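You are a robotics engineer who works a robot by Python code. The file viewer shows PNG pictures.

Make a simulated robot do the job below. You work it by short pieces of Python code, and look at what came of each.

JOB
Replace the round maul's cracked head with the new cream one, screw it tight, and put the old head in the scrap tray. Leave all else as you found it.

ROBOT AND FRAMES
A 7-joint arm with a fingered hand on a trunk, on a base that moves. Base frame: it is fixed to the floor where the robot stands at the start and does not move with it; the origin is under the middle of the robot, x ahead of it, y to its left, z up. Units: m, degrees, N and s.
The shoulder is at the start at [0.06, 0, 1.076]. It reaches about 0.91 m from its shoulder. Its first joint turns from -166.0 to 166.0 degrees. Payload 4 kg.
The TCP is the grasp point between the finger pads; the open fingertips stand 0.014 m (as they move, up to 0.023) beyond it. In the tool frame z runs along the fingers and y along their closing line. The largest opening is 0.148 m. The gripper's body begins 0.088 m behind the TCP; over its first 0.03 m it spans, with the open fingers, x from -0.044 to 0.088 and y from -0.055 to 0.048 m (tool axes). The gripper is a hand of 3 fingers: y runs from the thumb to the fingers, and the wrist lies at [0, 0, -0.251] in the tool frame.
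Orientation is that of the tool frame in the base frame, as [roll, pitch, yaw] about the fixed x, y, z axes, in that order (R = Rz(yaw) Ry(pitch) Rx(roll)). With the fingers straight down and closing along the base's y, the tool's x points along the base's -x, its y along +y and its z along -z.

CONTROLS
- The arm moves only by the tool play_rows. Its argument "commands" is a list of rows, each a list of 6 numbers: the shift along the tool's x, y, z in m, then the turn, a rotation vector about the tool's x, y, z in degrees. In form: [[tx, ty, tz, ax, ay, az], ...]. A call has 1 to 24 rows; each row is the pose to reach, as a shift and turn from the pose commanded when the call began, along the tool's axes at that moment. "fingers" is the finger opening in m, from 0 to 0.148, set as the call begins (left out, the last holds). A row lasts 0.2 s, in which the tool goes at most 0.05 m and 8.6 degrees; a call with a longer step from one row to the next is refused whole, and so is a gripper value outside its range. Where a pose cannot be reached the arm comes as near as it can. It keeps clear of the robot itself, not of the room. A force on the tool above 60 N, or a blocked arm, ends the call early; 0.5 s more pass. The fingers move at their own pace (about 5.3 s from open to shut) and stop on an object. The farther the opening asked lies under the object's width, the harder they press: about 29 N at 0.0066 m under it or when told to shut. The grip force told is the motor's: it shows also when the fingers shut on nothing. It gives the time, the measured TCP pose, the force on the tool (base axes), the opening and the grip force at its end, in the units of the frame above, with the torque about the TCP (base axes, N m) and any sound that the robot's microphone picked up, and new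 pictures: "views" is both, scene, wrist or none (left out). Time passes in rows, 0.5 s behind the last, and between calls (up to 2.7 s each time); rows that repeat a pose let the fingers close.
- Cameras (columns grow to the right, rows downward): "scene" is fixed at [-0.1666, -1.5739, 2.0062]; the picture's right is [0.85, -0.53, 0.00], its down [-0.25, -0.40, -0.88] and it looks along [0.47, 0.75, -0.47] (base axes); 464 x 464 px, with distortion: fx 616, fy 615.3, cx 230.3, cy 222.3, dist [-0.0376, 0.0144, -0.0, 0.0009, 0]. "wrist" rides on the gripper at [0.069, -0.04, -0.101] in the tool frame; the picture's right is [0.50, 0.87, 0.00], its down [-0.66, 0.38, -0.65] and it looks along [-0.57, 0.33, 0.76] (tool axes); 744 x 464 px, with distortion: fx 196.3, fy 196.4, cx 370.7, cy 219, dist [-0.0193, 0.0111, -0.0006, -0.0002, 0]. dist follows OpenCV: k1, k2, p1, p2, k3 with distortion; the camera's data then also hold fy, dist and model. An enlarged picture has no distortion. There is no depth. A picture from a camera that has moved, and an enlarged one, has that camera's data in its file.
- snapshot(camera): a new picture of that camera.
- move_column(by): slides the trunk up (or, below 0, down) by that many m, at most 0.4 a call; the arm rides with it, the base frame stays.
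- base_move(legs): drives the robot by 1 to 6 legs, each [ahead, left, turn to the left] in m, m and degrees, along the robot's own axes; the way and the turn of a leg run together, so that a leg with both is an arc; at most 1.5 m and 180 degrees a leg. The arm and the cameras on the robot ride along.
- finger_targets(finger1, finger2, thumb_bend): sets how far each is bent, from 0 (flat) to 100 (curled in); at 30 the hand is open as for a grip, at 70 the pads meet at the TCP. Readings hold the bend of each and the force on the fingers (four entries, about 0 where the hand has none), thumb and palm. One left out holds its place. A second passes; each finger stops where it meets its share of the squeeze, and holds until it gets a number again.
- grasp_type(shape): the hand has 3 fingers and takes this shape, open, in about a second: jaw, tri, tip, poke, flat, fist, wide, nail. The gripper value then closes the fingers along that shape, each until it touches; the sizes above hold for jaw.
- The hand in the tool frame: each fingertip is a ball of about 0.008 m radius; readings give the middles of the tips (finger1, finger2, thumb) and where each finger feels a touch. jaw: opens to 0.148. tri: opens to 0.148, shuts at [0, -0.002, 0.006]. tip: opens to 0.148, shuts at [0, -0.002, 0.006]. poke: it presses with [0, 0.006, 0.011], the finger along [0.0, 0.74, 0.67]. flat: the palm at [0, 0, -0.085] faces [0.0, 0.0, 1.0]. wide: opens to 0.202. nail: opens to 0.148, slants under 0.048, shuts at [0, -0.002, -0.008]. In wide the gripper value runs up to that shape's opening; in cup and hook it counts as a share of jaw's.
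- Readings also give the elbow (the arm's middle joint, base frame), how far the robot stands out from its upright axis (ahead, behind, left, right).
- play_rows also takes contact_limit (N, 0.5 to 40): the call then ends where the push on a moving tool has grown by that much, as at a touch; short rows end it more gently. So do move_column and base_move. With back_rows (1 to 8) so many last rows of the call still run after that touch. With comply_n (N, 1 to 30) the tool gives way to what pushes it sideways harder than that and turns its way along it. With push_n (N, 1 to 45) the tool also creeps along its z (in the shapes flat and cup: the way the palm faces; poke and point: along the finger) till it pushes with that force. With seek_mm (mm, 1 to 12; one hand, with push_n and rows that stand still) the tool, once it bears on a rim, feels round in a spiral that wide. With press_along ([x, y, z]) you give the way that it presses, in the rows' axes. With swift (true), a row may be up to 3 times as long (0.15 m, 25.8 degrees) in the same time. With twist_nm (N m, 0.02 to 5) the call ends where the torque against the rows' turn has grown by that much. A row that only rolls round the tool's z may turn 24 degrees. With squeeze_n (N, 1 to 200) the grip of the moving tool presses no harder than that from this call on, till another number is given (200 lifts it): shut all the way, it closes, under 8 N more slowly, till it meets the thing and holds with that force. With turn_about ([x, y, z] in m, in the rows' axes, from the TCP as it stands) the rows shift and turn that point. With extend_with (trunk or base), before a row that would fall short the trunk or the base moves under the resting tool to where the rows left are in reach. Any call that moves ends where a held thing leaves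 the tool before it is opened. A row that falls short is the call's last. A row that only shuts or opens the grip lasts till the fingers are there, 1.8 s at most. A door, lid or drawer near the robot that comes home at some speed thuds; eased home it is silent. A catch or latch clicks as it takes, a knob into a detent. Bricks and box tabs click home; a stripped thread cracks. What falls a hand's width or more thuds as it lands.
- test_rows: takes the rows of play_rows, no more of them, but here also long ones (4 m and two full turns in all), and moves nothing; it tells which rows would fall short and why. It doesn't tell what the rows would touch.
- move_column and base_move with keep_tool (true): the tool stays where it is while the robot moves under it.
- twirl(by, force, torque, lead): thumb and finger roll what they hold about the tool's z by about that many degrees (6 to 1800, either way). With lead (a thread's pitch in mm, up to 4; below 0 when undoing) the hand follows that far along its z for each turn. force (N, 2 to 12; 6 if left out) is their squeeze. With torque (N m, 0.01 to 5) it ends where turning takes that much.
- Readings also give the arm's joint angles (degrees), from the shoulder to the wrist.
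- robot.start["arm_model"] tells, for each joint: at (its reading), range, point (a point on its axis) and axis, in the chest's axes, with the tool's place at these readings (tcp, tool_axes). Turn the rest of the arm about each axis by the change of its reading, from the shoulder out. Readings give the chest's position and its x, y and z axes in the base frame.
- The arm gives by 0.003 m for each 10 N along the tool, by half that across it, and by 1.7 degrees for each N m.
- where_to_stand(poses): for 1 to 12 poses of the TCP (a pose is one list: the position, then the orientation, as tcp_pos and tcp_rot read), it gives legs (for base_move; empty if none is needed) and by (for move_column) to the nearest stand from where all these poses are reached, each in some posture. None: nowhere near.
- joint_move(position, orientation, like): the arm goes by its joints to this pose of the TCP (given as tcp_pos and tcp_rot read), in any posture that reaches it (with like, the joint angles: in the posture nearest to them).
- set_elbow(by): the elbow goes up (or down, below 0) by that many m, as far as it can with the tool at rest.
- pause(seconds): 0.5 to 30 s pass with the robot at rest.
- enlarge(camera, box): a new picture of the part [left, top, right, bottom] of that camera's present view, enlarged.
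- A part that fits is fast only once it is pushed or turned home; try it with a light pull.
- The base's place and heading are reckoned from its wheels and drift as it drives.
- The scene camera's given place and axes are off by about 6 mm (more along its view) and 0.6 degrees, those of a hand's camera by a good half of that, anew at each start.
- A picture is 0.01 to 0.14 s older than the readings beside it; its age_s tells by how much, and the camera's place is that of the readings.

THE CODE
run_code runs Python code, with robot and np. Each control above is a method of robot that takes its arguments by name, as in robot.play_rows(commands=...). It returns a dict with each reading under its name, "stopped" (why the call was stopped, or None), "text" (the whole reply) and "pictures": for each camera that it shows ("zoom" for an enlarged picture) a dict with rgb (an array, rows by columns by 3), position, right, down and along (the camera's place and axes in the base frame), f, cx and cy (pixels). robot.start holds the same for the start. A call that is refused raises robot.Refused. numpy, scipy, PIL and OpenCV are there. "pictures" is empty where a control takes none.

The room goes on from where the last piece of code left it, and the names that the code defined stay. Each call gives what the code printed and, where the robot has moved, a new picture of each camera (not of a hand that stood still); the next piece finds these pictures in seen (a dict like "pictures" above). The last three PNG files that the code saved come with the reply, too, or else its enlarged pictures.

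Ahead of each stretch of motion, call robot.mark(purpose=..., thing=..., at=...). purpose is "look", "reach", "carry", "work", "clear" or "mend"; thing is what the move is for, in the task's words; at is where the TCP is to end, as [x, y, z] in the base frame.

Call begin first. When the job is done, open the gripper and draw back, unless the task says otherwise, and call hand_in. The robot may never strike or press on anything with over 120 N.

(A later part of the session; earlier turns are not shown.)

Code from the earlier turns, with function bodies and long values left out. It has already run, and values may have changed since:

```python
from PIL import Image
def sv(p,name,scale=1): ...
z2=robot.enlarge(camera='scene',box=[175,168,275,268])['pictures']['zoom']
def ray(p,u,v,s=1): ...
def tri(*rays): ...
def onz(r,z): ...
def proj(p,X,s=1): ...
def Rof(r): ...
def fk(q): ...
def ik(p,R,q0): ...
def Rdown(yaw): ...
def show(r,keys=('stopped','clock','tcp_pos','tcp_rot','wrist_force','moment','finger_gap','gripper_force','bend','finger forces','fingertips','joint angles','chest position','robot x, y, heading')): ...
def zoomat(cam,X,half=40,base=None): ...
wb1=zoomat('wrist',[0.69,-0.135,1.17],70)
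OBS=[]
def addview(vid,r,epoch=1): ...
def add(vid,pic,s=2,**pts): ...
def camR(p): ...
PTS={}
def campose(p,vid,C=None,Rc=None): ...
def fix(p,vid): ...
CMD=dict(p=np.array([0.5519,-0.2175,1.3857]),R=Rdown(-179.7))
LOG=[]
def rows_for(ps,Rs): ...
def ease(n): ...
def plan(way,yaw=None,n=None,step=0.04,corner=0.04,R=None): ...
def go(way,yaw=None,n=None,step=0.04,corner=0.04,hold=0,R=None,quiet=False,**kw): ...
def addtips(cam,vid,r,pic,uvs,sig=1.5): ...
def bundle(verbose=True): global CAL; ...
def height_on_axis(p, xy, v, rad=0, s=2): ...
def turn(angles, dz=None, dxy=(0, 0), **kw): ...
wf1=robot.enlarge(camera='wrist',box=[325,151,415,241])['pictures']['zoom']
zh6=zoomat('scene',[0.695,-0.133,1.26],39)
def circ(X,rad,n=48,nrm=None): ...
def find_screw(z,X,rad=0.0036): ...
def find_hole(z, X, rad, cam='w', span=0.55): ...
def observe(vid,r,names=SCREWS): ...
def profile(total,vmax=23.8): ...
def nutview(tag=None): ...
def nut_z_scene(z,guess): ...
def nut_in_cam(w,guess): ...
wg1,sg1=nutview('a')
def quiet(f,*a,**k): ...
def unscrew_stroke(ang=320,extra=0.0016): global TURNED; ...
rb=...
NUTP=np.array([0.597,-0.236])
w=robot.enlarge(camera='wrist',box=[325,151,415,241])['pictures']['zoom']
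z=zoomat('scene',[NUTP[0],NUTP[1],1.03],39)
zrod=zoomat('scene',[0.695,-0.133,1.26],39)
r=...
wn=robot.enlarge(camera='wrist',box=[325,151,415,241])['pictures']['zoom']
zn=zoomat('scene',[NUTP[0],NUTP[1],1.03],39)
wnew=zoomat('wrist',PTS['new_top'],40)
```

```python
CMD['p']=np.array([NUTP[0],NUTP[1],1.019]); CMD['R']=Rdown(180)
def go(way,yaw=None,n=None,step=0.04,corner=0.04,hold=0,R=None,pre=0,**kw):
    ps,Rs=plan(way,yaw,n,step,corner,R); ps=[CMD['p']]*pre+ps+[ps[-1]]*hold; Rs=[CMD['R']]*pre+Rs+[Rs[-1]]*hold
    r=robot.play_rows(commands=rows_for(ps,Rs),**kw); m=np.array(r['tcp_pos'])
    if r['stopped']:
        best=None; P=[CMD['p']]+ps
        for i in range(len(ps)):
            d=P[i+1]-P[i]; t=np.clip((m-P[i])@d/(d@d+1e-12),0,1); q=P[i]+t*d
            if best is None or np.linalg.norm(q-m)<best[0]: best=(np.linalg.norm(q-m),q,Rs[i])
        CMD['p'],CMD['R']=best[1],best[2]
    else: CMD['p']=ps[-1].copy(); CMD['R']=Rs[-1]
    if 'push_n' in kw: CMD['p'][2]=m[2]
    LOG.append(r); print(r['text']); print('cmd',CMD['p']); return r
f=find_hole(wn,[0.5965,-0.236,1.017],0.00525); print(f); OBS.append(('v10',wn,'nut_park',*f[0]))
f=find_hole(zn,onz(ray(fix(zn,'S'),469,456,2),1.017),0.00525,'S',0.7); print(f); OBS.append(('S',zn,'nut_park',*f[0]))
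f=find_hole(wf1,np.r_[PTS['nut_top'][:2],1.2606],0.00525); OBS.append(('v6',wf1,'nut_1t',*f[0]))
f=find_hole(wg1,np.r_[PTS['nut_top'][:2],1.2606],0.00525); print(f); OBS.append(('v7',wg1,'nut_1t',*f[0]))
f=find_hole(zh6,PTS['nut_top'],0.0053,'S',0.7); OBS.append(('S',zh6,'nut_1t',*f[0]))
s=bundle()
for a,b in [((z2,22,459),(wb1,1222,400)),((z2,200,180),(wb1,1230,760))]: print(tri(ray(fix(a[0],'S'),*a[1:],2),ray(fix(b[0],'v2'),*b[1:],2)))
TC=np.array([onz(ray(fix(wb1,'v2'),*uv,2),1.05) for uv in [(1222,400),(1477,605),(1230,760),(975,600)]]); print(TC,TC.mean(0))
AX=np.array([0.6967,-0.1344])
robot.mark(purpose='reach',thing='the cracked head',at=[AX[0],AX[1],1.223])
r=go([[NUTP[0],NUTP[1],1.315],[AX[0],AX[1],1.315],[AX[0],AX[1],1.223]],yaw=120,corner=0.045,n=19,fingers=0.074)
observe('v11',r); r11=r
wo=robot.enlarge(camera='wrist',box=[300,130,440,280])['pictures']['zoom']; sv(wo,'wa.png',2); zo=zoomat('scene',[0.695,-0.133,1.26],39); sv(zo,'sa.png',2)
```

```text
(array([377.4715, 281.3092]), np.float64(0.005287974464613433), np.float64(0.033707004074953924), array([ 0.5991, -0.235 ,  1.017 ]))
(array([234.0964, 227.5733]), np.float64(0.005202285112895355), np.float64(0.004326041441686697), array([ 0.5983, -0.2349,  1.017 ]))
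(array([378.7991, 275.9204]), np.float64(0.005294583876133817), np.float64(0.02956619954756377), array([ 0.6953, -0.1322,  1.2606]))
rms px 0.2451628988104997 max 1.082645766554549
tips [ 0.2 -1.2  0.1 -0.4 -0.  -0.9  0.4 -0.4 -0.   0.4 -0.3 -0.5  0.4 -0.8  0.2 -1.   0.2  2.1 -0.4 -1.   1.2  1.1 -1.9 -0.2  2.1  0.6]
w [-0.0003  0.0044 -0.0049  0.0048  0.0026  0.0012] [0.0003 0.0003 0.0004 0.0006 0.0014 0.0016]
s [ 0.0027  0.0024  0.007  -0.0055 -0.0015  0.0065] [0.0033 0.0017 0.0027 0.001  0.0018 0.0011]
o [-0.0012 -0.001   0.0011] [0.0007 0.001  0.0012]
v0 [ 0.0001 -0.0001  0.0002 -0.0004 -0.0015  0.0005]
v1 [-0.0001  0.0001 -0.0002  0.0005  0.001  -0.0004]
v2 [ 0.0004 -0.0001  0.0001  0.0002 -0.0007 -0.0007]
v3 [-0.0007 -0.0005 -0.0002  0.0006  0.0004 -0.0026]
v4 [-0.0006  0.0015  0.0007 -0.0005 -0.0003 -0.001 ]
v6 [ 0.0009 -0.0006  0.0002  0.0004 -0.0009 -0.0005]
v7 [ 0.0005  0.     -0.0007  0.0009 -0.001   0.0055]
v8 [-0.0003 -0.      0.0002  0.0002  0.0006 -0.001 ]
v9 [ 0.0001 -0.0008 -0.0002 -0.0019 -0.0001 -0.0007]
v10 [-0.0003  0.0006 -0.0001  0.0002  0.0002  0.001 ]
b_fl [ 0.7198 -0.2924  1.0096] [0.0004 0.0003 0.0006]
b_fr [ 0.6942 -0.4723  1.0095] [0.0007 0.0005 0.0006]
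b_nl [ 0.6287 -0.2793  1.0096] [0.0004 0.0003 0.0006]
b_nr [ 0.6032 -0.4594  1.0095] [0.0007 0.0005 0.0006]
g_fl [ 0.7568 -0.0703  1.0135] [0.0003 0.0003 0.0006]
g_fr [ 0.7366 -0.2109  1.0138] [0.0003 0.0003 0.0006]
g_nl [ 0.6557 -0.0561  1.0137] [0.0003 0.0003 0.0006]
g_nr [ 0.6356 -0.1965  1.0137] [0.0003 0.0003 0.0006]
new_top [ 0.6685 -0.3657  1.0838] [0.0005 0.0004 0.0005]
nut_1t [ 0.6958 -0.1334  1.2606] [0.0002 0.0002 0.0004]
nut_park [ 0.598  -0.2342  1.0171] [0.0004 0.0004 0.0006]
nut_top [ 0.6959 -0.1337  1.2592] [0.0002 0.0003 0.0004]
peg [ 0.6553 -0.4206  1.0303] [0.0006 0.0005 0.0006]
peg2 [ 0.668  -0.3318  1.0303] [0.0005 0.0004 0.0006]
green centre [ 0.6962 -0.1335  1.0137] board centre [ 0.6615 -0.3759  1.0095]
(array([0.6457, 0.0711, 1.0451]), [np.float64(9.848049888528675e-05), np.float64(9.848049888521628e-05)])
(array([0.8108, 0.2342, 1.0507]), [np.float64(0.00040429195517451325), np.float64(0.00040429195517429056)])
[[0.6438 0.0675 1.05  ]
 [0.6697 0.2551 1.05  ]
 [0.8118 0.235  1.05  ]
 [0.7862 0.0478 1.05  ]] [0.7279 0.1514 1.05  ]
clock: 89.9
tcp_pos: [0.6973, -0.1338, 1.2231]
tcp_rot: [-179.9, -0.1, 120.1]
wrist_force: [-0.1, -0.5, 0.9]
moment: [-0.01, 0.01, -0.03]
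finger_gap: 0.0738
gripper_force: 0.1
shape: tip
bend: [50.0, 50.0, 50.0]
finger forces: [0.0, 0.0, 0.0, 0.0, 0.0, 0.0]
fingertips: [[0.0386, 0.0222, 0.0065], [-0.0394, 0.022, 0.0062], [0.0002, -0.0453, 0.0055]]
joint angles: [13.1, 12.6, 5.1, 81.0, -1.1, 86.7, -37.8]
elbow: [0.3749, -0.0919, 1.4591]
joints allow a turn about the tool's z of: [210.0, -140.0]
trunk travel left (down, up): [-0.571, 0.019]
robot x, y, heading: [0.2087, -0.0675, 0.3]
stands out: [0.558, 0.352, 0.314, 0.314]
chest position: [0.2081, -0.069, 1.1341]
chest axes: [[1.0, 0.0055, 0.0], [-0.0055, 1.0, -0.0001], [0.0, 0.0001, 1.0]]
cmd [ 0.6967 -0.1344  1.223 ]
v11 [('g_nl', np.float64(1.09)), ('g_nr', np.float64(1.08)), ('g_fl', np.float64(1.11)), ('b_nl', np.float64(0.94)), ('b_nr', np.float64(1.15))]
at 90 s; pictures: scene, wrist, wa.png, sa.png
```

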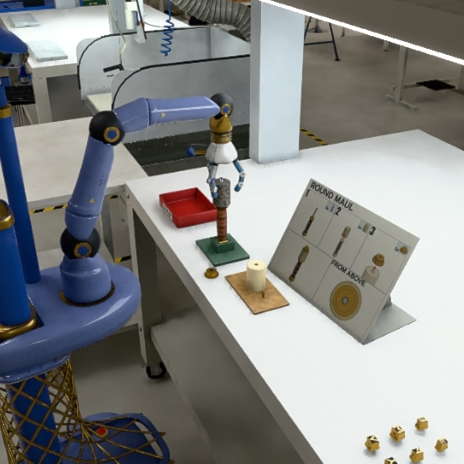

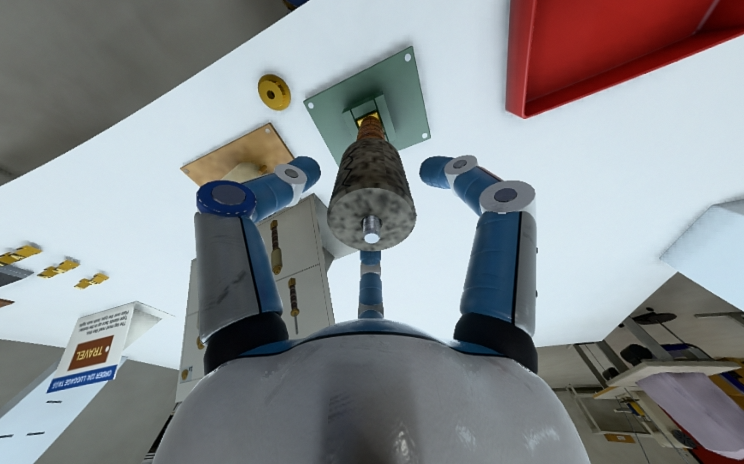

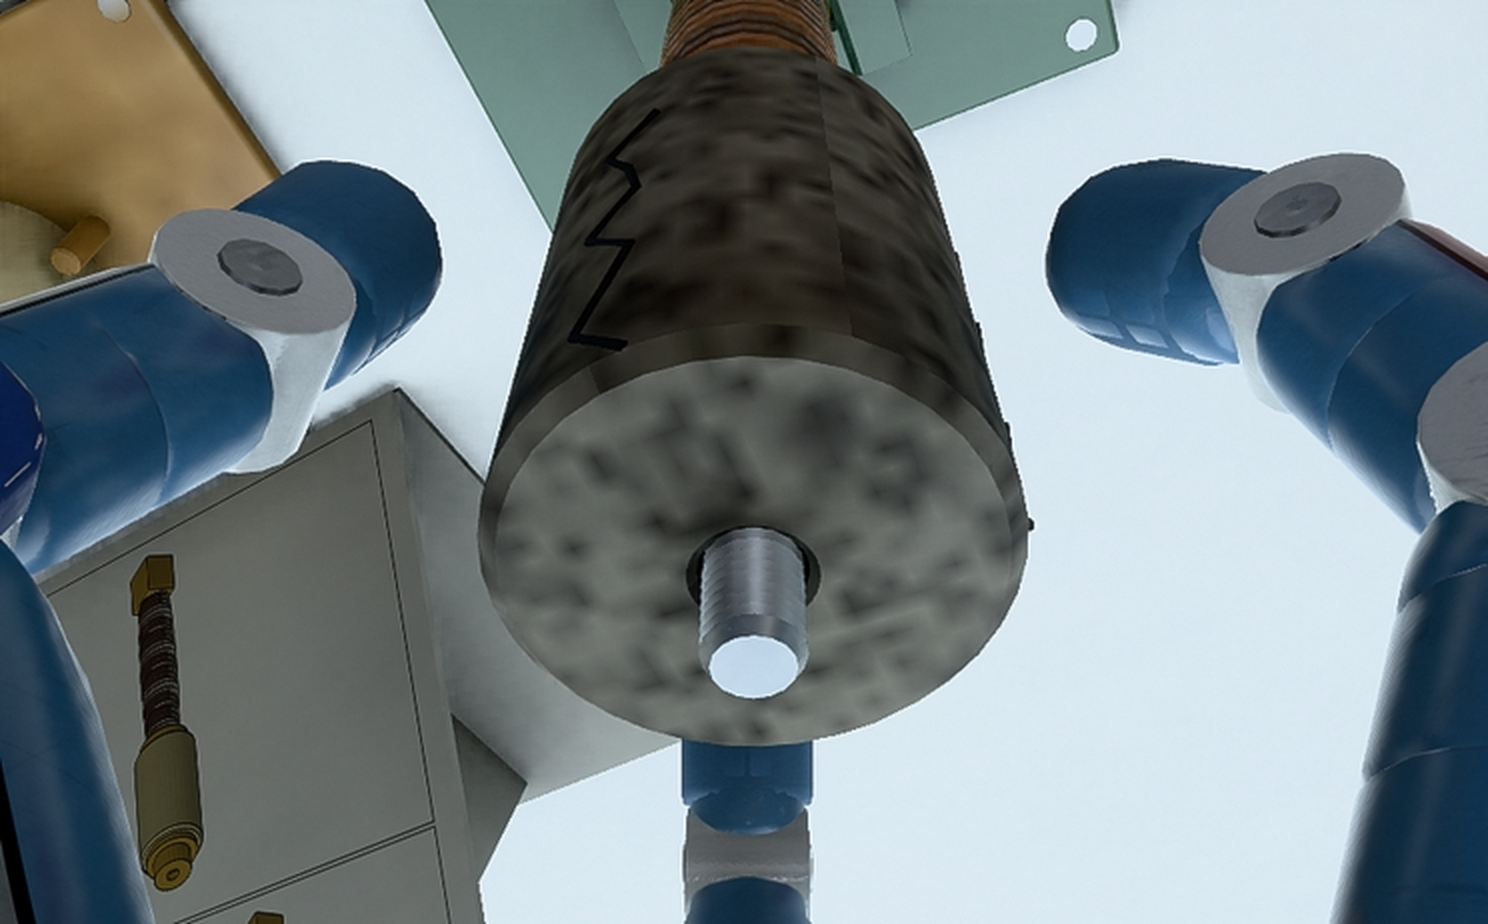

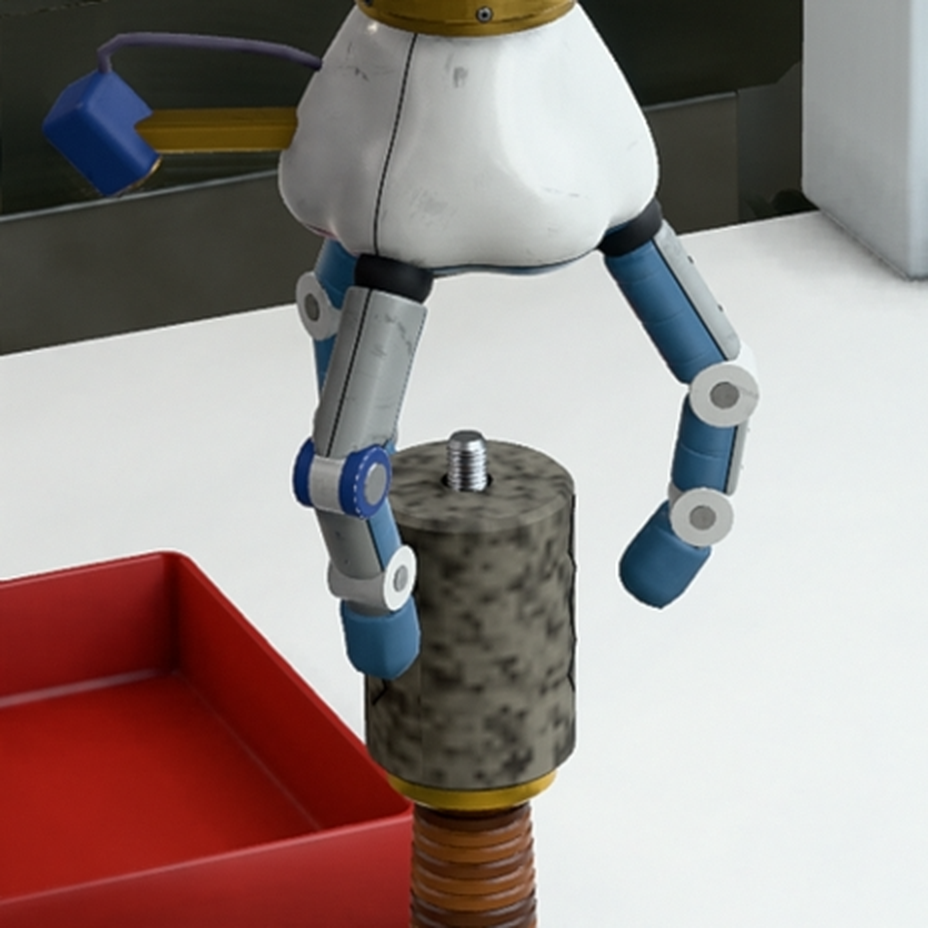

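```python
add('v11',wo,rod_top=(753.5,666.5)); add('S',zo,rod_top=(465.5,436.5))
PTS['rod_top']=np.array([0.696,-0.1337,1.255])
quiet(bundle); print('rod',PTS['rod_top'],CAL['v']['v11'])
p=fix(wo,'v11')
for nm,a,b,z in [('rod flat',(709,667),(798,667),1.255),('rod',(698,648),(808,648),1.253),('bore chamfer',(686,575),(821,575),1.2435),('top flat',(494,545),(1012,545),1.2435),('outer',(478,535),(1029,535),1.2415)]:
    A,B=onz(ray(p,*a,2),z),onz(ray(p,*b,2),z); print(nm,np.linalg.norm(A-B),(A+B)/2)
robot.mark(purpose='carry',thing='the cracked head',at=[0.728,0.151,1.058])
r=go([[AX[0]-0.0003,AX[1],1.243]],n=4,pre=2,hold=2,fingers=0.045,squeeze_n=12)
w=robot.enlarge(camera='wrist',box=[300,130,440,280])['pictures']['zoom']; sv(w,'wa.png',1); z=zoomat('scene',[0.695,-0.133,1.15],55); sv(z,'sa.png',2)
```

```text
rod [ 0.6964 -0.1335  1.2549] [ 0.0004  0.0005 -0.0003 -0.0001 -0.0008 -0.0019]
rod flat 0.007995344967054866 [ 0.6963 -0.1334  1.255 ]
rod 0.009997188959048733 [ 0.696  -0.1333  1.253 ]
bore chamfer 0.013049579805429218 [ 0.6957 -0.133   1.2435]
top flat 0.04901235127218793 [ 0.6924 -0.1311  1.2435]
outer 0.05296042807200547 [ 0.6928 -0.1313  1.2415]
clock: 92.4
tcp_pos: [0.6966, -0.1348, 1.2419]
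tcp_rot: [-179.9, -0.1, 120.1]
wrist_force: [0.8, 0.2, -1.2]
mean force: [-0.01, 0.06, -1.95]
moment: [0.03, 0.0, -0.02]
finger_gap: 0.0486
gripper_force: 12.2
shape: tip
bend: [57.0, 58.0, 57.0]
finger forces: [10.2, 10.2, 0.0, 0.0, 10.3, 0.0]
fingertips: [[0.0271, 0.0163, 0.0067], [-0.0277, 0.015, 0.0059], [0.0002, -0.0315, 0.0055]]
touch: [[0.0233, 0.0136, 0.0056], [-0.0223, 0.0116, 0.0057], [0.0009, -0.0256, 0.0052]]
joint angles: [13.1, 12.9, 5.1, 77.0, -1.1, 90.3, -37.9]
elbow: [0.3752, -0.091, 1.4551]
joints allow a turn about the tool's z of: [210.0, -140.0]
trunk travel left (down, up): [-0.571, 0.019]
robot x, y, heading: [0.2087, -0.0675, 0.3]
stands out: [0.553, 0.352, 0.314, 0.314]
chest position: [0.2082, -0.0691, 1.1341]
chest axes: [[1.0, 0.0055, -0.0001], [-0.0055, 1.0, -0.0001], [0.0001, 0.0001, 1.0]]
cmd [ 0.6964 -0.1344  1.243 ]
at 92 s; pictures: scene, wrist, wa.png, sa.png
```

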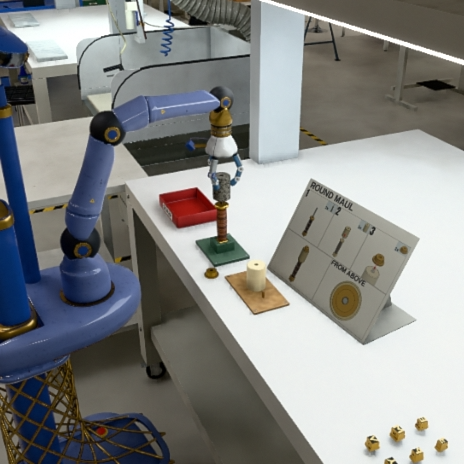

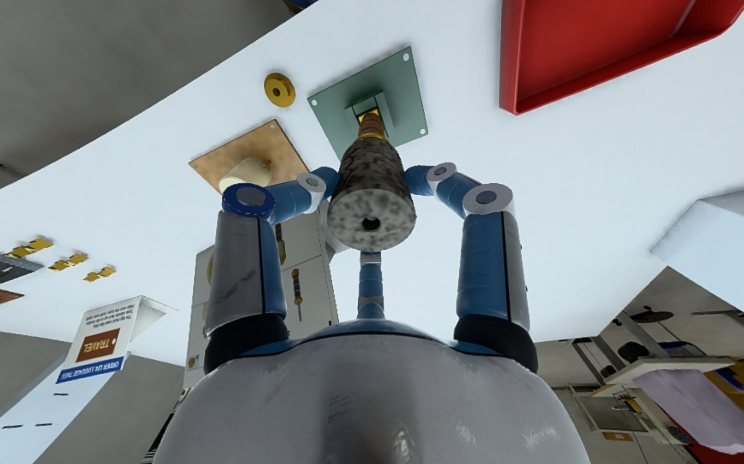

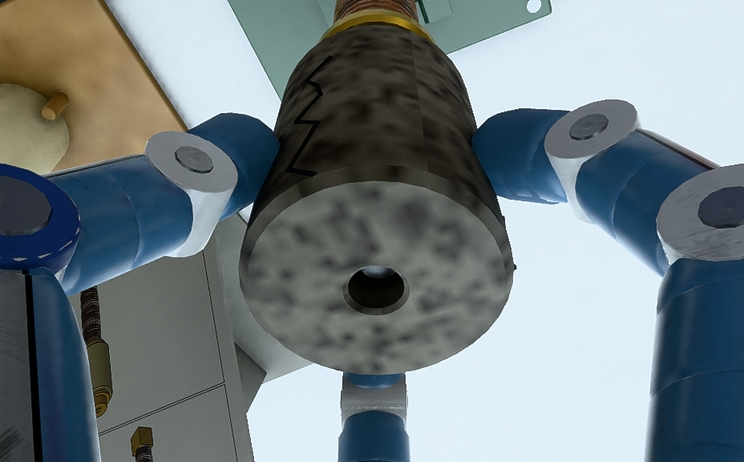

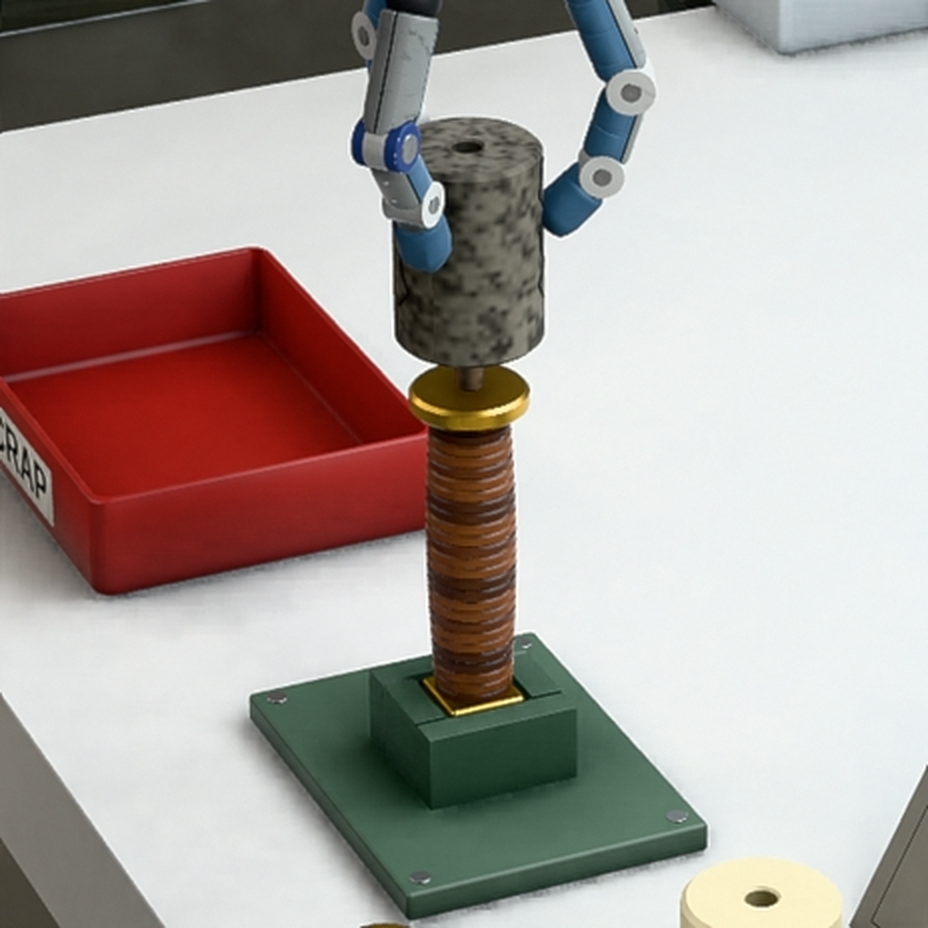

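```python
wold1=w
r=go([[CMD['p'][0],CMD['p'][1],1.327]],n=7,hold=0)
wold2=robot.enlarge(camera='wrist',box=[300,130,440,280])['pictures']['zoom']; sv(wold2,'wa.png',1); z=zoomat('scene',[0.695,-0.133,1.18],65); sv(z,'sa.png',2)
zold2=zoomat('scene',[0.695,-0.133,1.26],39); sv(zold2,'sb.png',2); observe('v12',r)
```

```text
clock: 94.2
tcp_pos: [0.6959, -0.1351, 1.3269]
tcp_rot: [-179.9, -0.1, 120.1]
wrist_force: [0.0, 0.6, -1.4]
moment: [0.0, -0.01, 0.02]
finger_gap: 0.0482
gripper_force: 12.6
shape: tip
bend: [57.0, 58.0, 57.0]
finger forces: [10.8, 10.1, 0.0, 0.1, 10.0, 0.0]
fingertips: [[0.0271, 0.0163, 0.0067], [-0.0256, 0.0157, 0.0059], [0.0, -0.0313, 0.0053]]
touch: [[0.0233, 0.0144, 0.0053], [-0.0225, 0.0123, 0.0058], [0.0007, -0.0262, 0.005]]
joint angles: [12.4, 17.2, 5.1, 55.5, -1.6, 107.4, -37.7]
elbow: [0.4033, -0.095, 1.4457]
joints allow a turn about the tool's z of: [220.0, -140.0]
trunk travel left (down, up): [-0.571, 0.019]
robot x, y, heading: [0.2087, -0.0675, 0.3]
stands out: [0.552, 0.352, 0.314, 0.314]
chest position: [0.2084, -0.0691, 1.1341]
chest axes: [[1.0, 0.0055, -0.0003], [-0.0055, 1.0, -0.0001], [0.0003, 0.0001, 1.0]]
cmd [ 0.6964 -0.1344  1.327 ]
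v12 [('g_nl', np.float64(1.08)), ('g_nr', np.float64(1.07)), ('g_fr', np.float64(0.88)), ('g_fl', np.float64(1.11)), ('b_nl', np.float64(0.91)), ('b_nr', np.float64(0.8)), ('b_fl', np.float64(1.05))]
at 94 s; pictures: scene, wrist, wa.png, sa.png, sb.png
```

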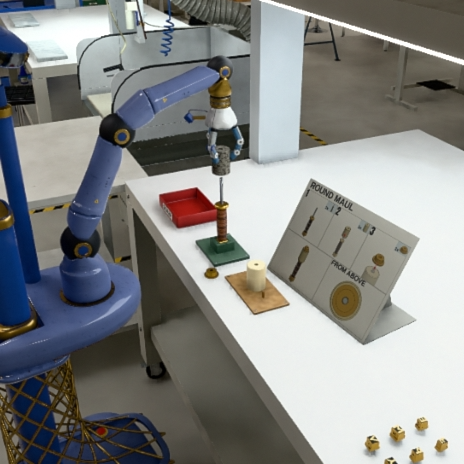

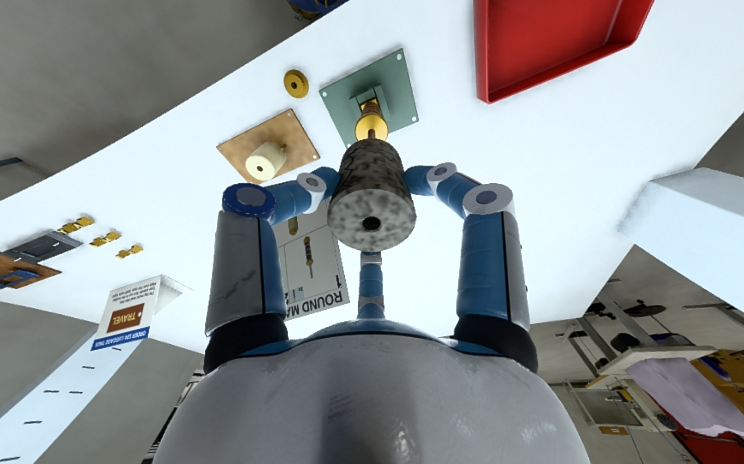

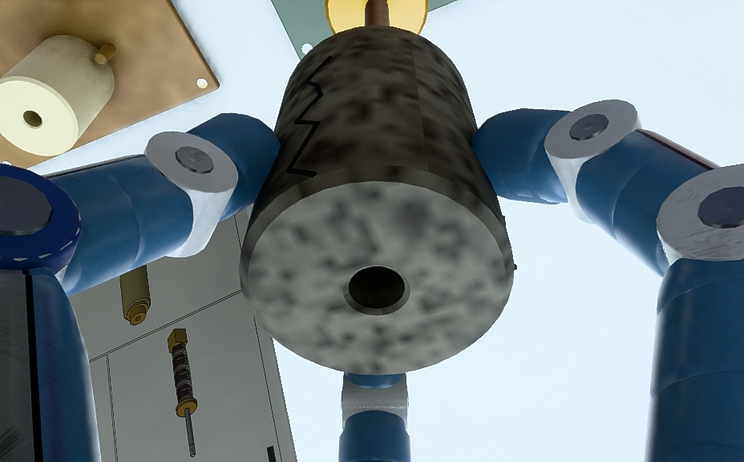

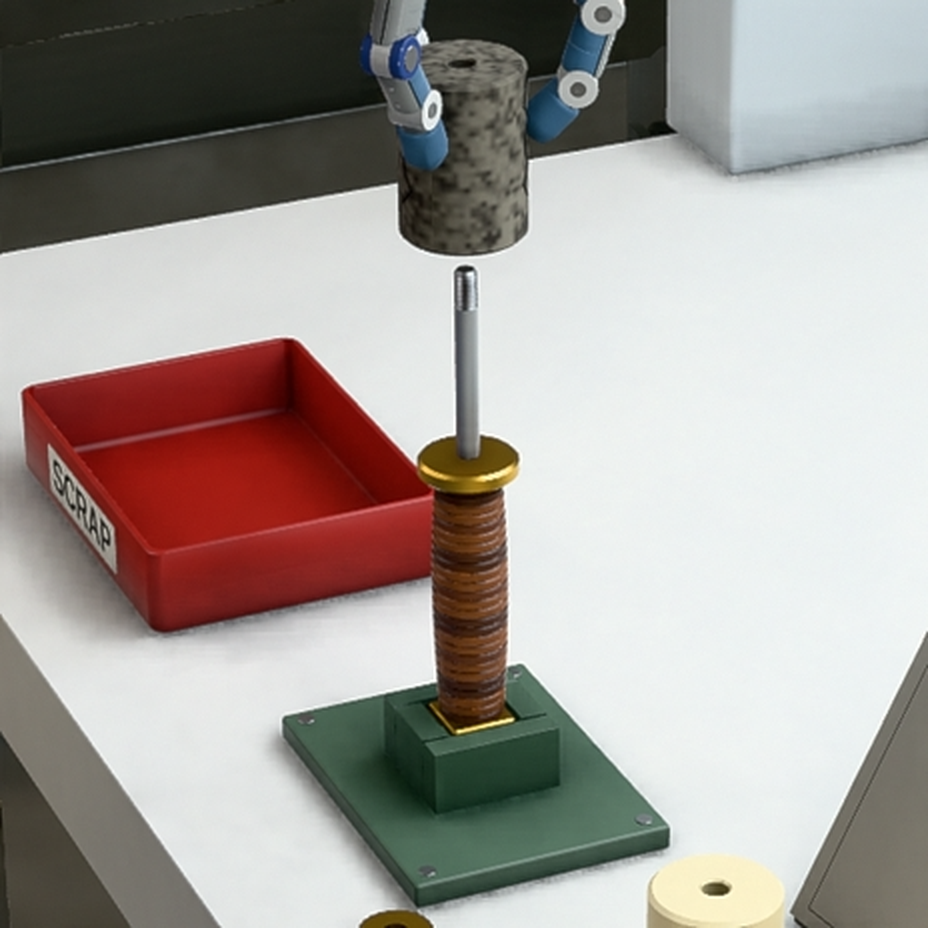

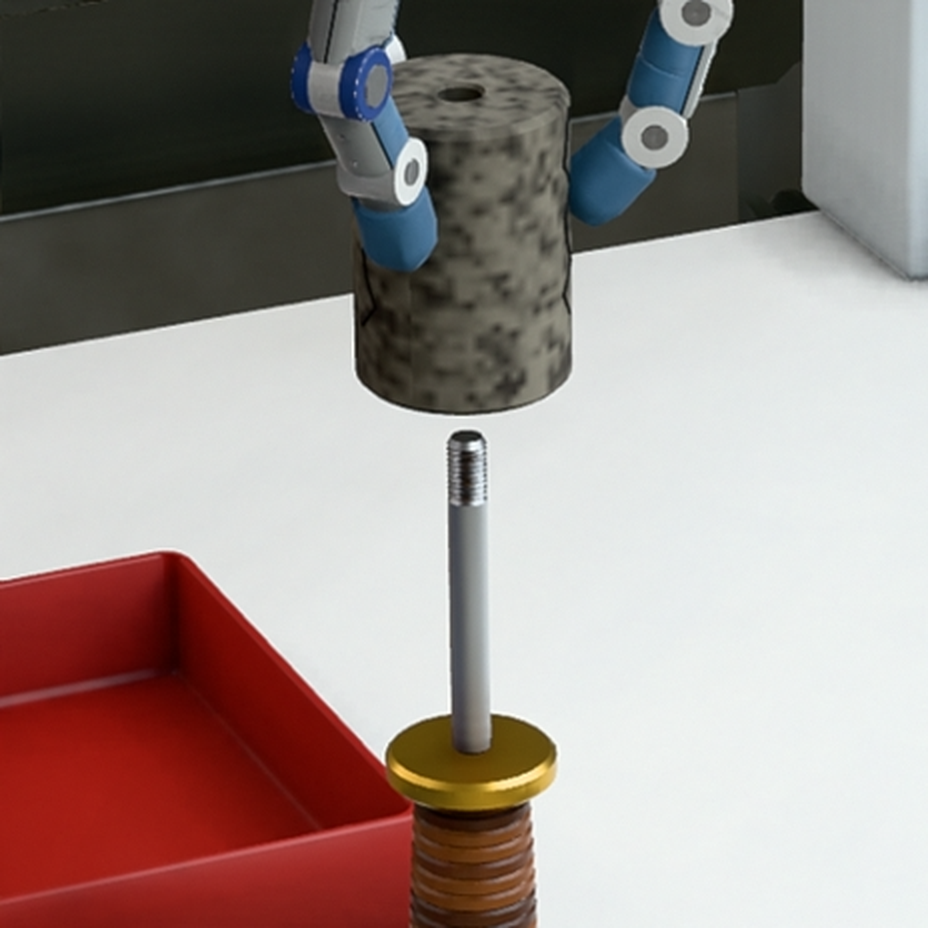

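```python
OBS[:]=[o for o in OBS if not (o[0]=='v12' and o[2] in('g_fr','b_nl','b_nr')) and not (o[0]=='v11' and o[2]=='b_nl')]
wnew2=zoomat('wrist',PTS['new_top'],40); print(find_hole(wnew2,PTS['new_top'],0.0065))
TR=np.array([0.727,0.151])
robot.mark(purpose='carry',thing='the cracked head',at=[TR[0],TR[1],1.058])
r=quiet(go,[[0.70,-0.03,1.325],[TR[0],TR[1],1.2],[TR[0],TR[1],1.068]],yaw=135,corner=0.09); print(r['stopped'],r['tcp_pos'],r['wrist_force'])
if not r['stopped']: r=go([[TR[0],TR[1],1.053]],n=5,contact_limit=3)
z=zoomat('scene',[TR[0],TR[1],1.06],45); sv(z,'sa.png',2)
```

```text
(array([381.7841, 229.8825]), np.float64(0.006265091713050698), np.float64(0.0834243968819851), array([ 0.6688, -0.3655,  1.0839]))
None [0.7269, 0.1525, 1.0678] [-0.4, 0.1, -1.1]
clock: 99.3
tcp_pos: [0.7265, 0.152, 1.0589]
tcp_rot: [-180.0, -0.5, 134.7]
wrist_force: [-0.4, 0.7, -0.9]
moment: [-0.01, 0.0, 0.04]
finger_gap: 0.0483
gripper_force: 11.2
shape: tip
bend: [57.0, 58.0, 57.0]
finger forces: [11.4, 11.0, 0.1, 0.0, 10.6, 0.0]
fingertips: [[0.0271, 0.0163, 0.0067], [-0.0265, 0.0159, 0.0048], [-0.0006, -0.0307, 0.0059]]
touch: [[0.0238, 0.014, 0.0064], [-0.0223, 0.0127, 0.0048], [0.0015, -0.0266, 0.0046]]
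joint angles: [-14.9, 30.6, 14.9, 84.2, -7.9, 66.4, -13.4]
elbow: [0.4609, -0.0063, 1.4083]
joints allow a turn about the tool's z of: [230.0, -190.0]
trunk travel left (down, up): [-0.571, 0.019]
robot x, y, heading: [0.2087, -0.0676, 0.3]
stands out: [0.59, 0.352, 0.314, 0.314]
chest position: [0.2083, -0.069, 1.1341]
chest axes: [[1.0, 0.0054, -0.0001], [-0.0054, 1.0, -0.0001], [0.0001, 0.0001, 1.0]]
stopped in row 5: the force on the tool changed by as much as was asked; the commanded pose now lies on the row's line, as far along as the tool got
cmd [0.727  0.151  1.0589]
at 99 s; pictures: scene, wrist, sa.png
```

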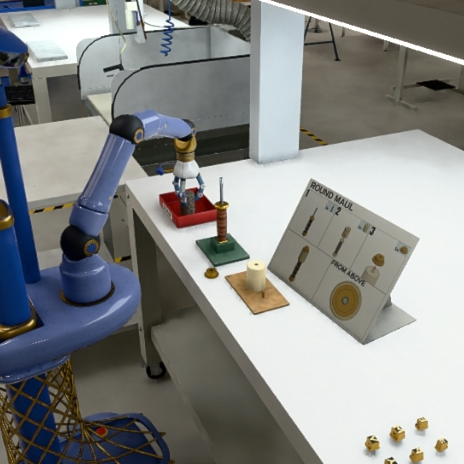

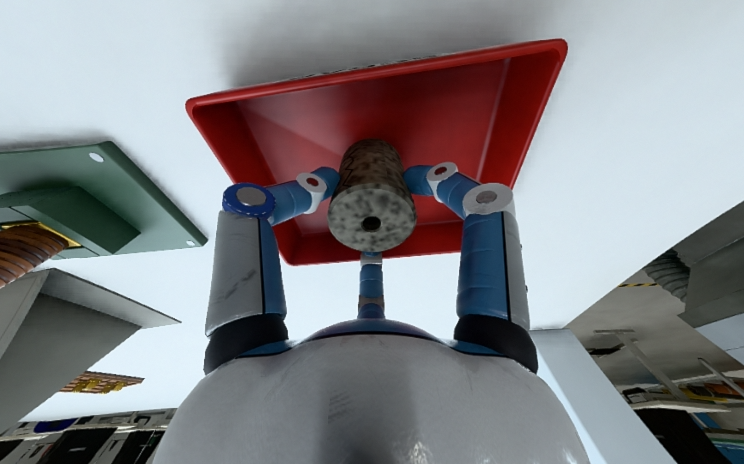

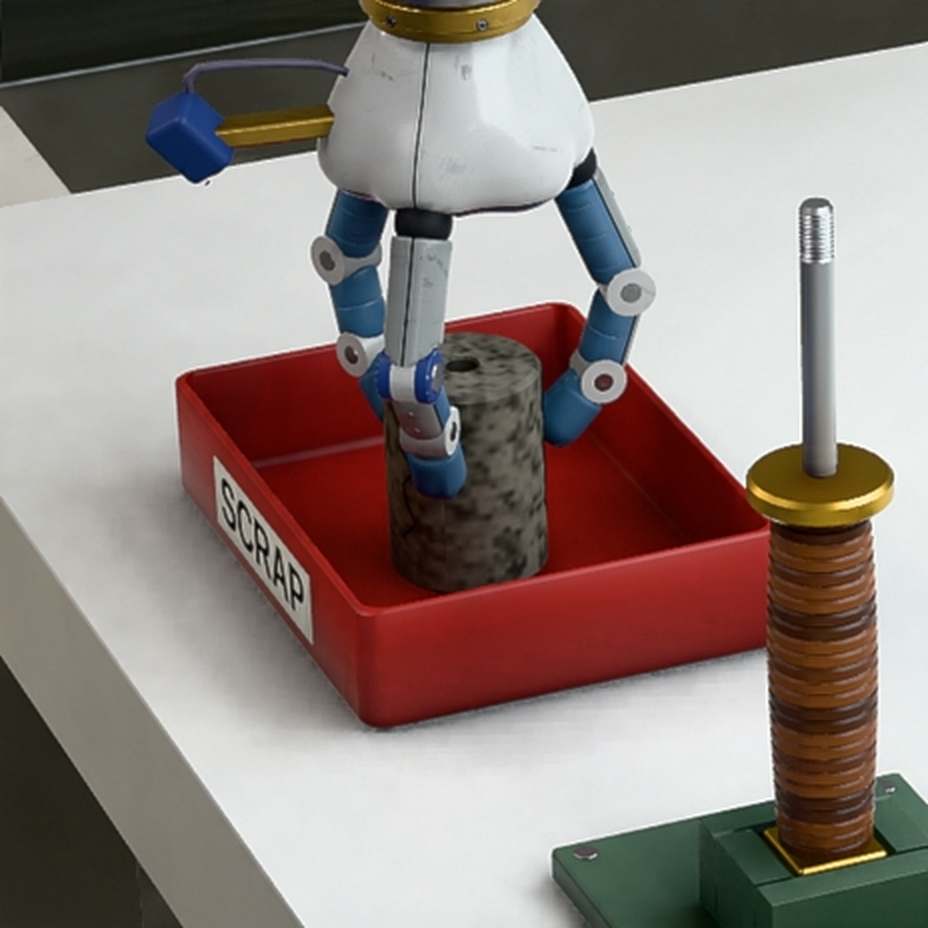

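```python
robot.mark(purpose='clear',thing='the cracked head',at=[TR[0],TR[1],1.11])
r=quiet(go,[[TR[0],TR[1],1.11]],n=3,pre=1,fingers=0.074); print(r['stopped'],r['tcp_pos'],r['wrist_force'],r['finger_gap'])
assert not r['stopped']
NH=np.array([0.6688,-0.3662])
robot.mark(purpose='reach',thing='the new cream head',at=[NH[0],NH[1],1.0635])
r=go([[0.66,-0.02,1.305],[0.65,-0.24,1.305],[NH[0],NH[1],1.2],[NH[0],NH[1],1.0637]],yaw=120,corner=0.07,step=0.045)
observe('v13',r); r13=r
wn1=robot.enlarge(camera='wrist',box=[300,130,440,280])['pictures']['zoom']; sv(wn1,'wa.png',2); z=zoomat('scene',[NH[0],NH[1],1.07],39); sv(z,'sa.png',2)
```

```text
None [0.7269, 0.1515, 1.1111] [0.0, 0.1, -0.7] 0.0735
clock: 106.7
tcp_pos: [0.667, -0.3672, 1.0619]
tcp_rot: [179.8, -0.5, 120.2]
wrist_force: [-0.7, 0.4, -0.1]
moment: [-0.01, -0.02, 0.03]
finger_gap: 0.0736
gripper_force: 0.0
shape: tip
bend: [50.0, 50.0, 50.0]
finger forces: [0.1, 0.0, 0.0, 0.1, 0.0, 0.1]
fingertips: [[0.0389, 0.0217, 0.0057], [-0.0396, 0.0224, 0.0055], [0.0002, -0.0445, 0.0056]]
joint angles: [31.8, 28.4, -7.6, 86.7, 4.4, 65.5, -70.2]
elbow: [0.4282, -0.1747, 1.4137]
joints allow a turn about the tool's z of: [280.0, -150.0]
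trunk travel left (down, up): [-0.571, 0.019]
robot x, y, heading: [0.2087, -0.0675, 0.3]
stands out: [0.529, 0.352, 0.313, 0.356]
chest position: [0.2082, -0.0692, 1.1341]
chest axes: [[1.0, 0.0055, -0.0001], [-0.0055, 1.0, 0.0], [0.0001, 0.0, 1.0]]
cmd [ 0.6688 -0.3662  1.0637]
v13 [('g_fr', np.float64(1.12)), ('b_nl', np.float64(1.03)), ('b_nr', np.float64(1.0)), ('b_fr', np.float64(0.98))]
at 107 s; pictures: scene, wrist, wa.png, sa.png
```

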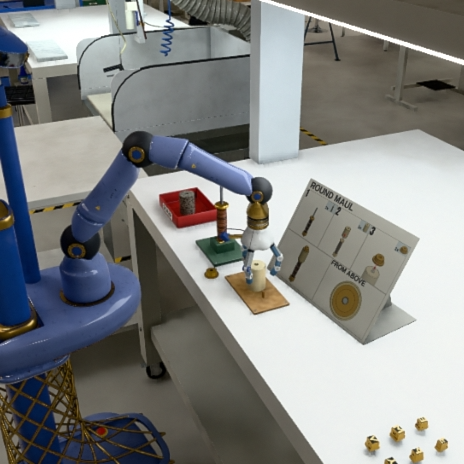

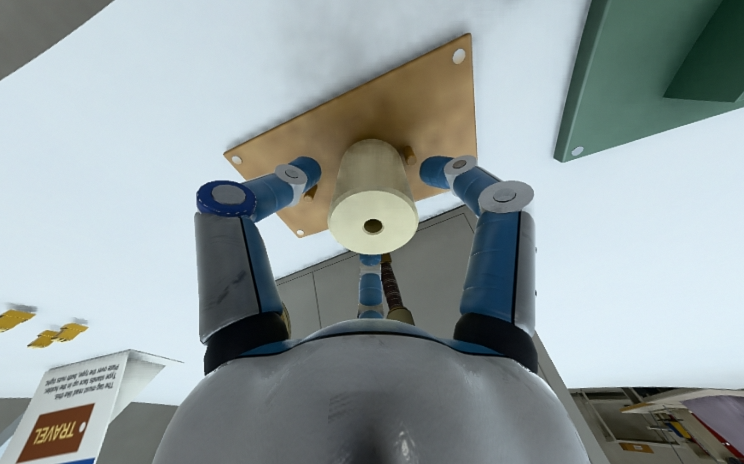

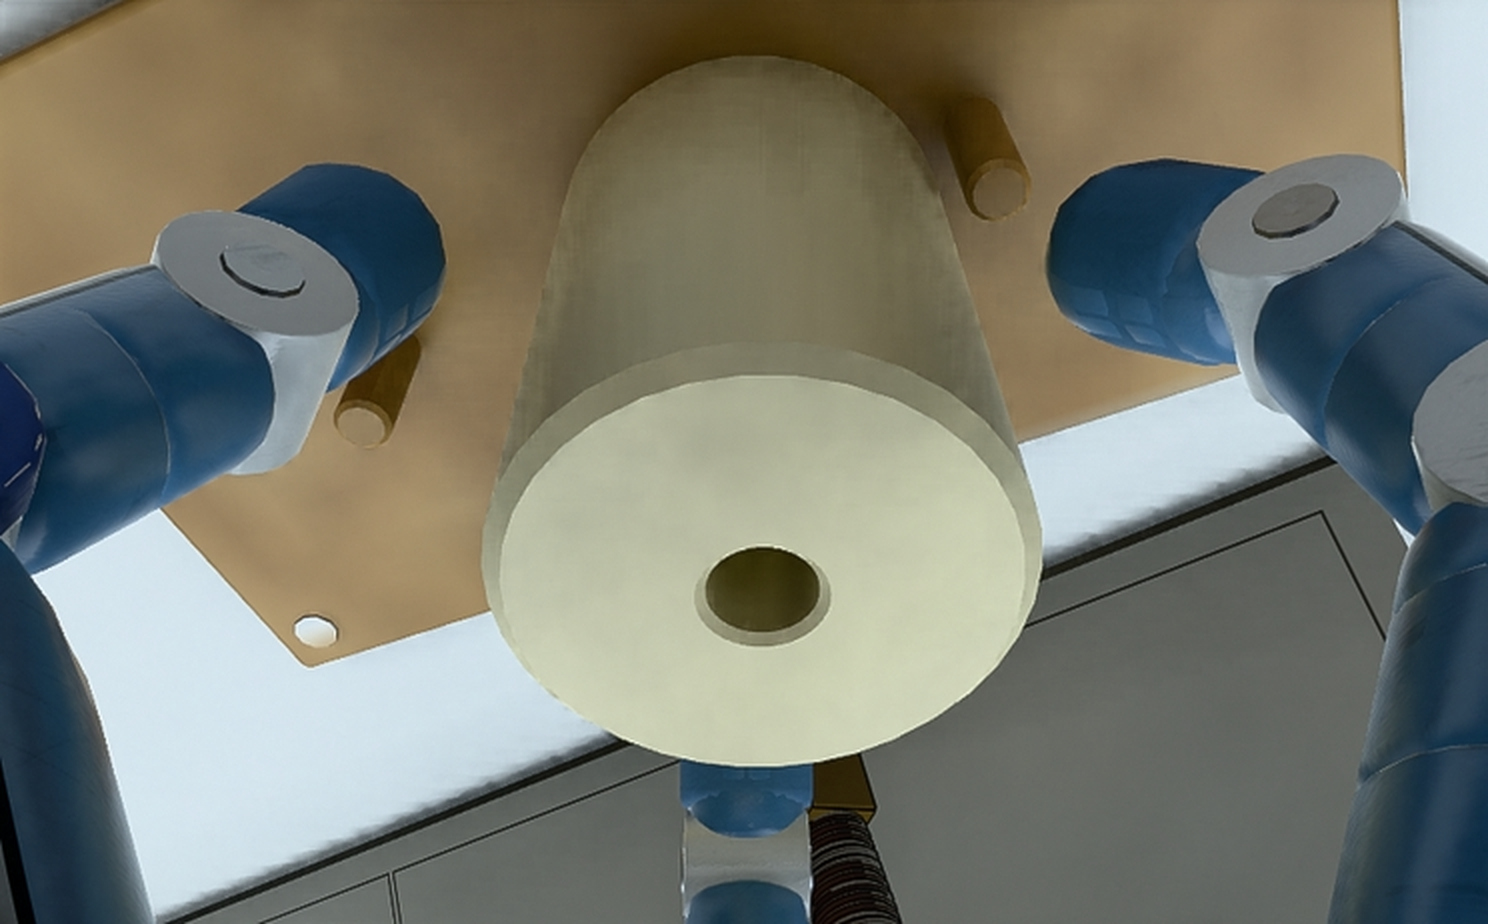

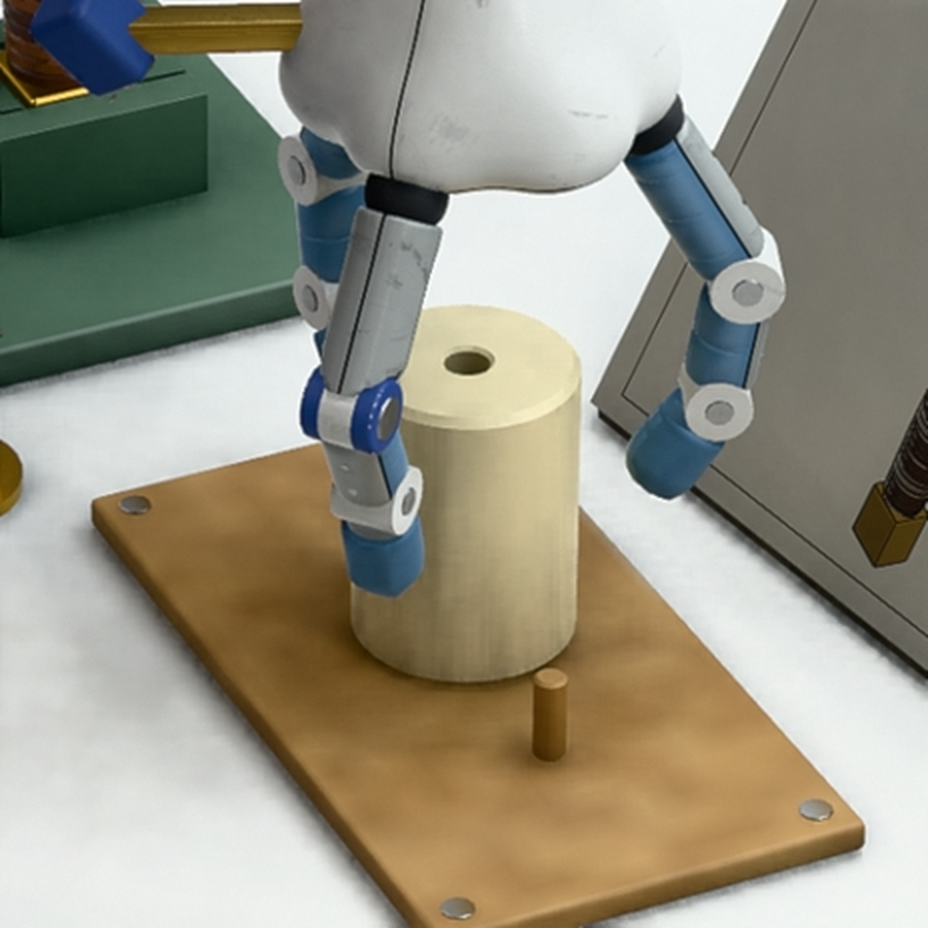

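```python
r=quiet(go,[CMD['p']+[0.001,0.001,0]],n=1,hold=5,fingers=0.045,squeeze_n=12); print(r['stopped'],r['tcp_pos'],r['tcp_rot'],r['wrist_force'],r['finger_gap'],r['gripper_force'],r['finger forces'])
assert not r['stopped'] and r['gripper_force']>6
robot.mark(purpose='carry',thing='the new cream head',at=[0.6964,-0.1344,1.223])
r=go([[CMD['p'][0],CMD['p'][1],1.19],[0.683,-0.25,1.327],[0.6964,-0.1344,1.325]],corner=0.06,step=0.036,hold=1)
observe('v14',r); r14=r
wn2=robot.enlarge(camera='wrist',box=[300,130,440,280])['pictures']['zoom']; sv(wn2,'wa.png',1); zn2=zoomat('scene',[0.695,-0.133,1.26],39); sv(zn2,'sa.png',2)
Image.fromarray(((wn2['rgb'].astype(int)+wold2['rgb'])//2).astype(np.uint8)).resize((1488,924),Image.LANCZOS).save('blend.png')
```

```text
None [0.6695, -0.3658, 1.062] [179.8, -0.5, 120.2] [0.1, 0.5, 0.0] 0.0523 12.2 [8.1, 8.0, 0.0, 0.1, 8.0, 0.0]
clock: 111.5
tcp_pos: [0.6949, -0.1341, 1.3243]
tcp_rot: [-180.0, -0.2, 120.1]
wrist_force: [-0.3, 0.2, -1.9]
moment: [-0.01, -0.03, -0.02]
finger_gap: 0.0514
gripper_force: 11.7
shape: tip
bend: [57.0, 58.0, 56.0]
finger forces: [7.9, 7.4, 0.1, 0.0, 8.8, 0.0]
fingertips: [[0.0276, 0.015, 0.0048], [-0.0277, 0.0152, 0.0048], [0.0002, -0.0326, 0.0052]]
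touch: [[0.0239, 0.013, 0.0058], [-0.0222, 0.0122, 0.0055], [0.0011, -0.0271, 0.0048]]
joint angles: [8.6, 16.8, -0.7, 56.6, 0.3, 106.6, -38.9]
elbow: [0.3994, -0.0884, 1.4491]
joints allow a turn about the tool's z of: [220.0, -140.0]
trunk travel left (down, up): [-0.571, 0.019]
robot x, y, heading: [0.2087, -0.0675, 0.3]
stands out: [0.552, 0.352, 0.314, 0.314]
chest position: [0.2082, -0.0691, 1.1341]
chest axes: [[1.0, 0.0054, -0.0001], [-0.0054, 1.0, -0.0001], [0.0001, 0.0001, 1.0]]
cmd [ 0.6964 -0.1344  1.325 ]
v14 [('g_nl', np.float64(1.08)), ('g_nr', np.float64(1.07)), ('g_fr', np.float64(0.87)), ('g_fl', np.float64(1.08)), ('b_nl', np.float64(0.82)), ('b_fl', np.float64(1.06))]
at 112 s; pictures: scene, wrist, wa.png, sa.png, blend.png
```

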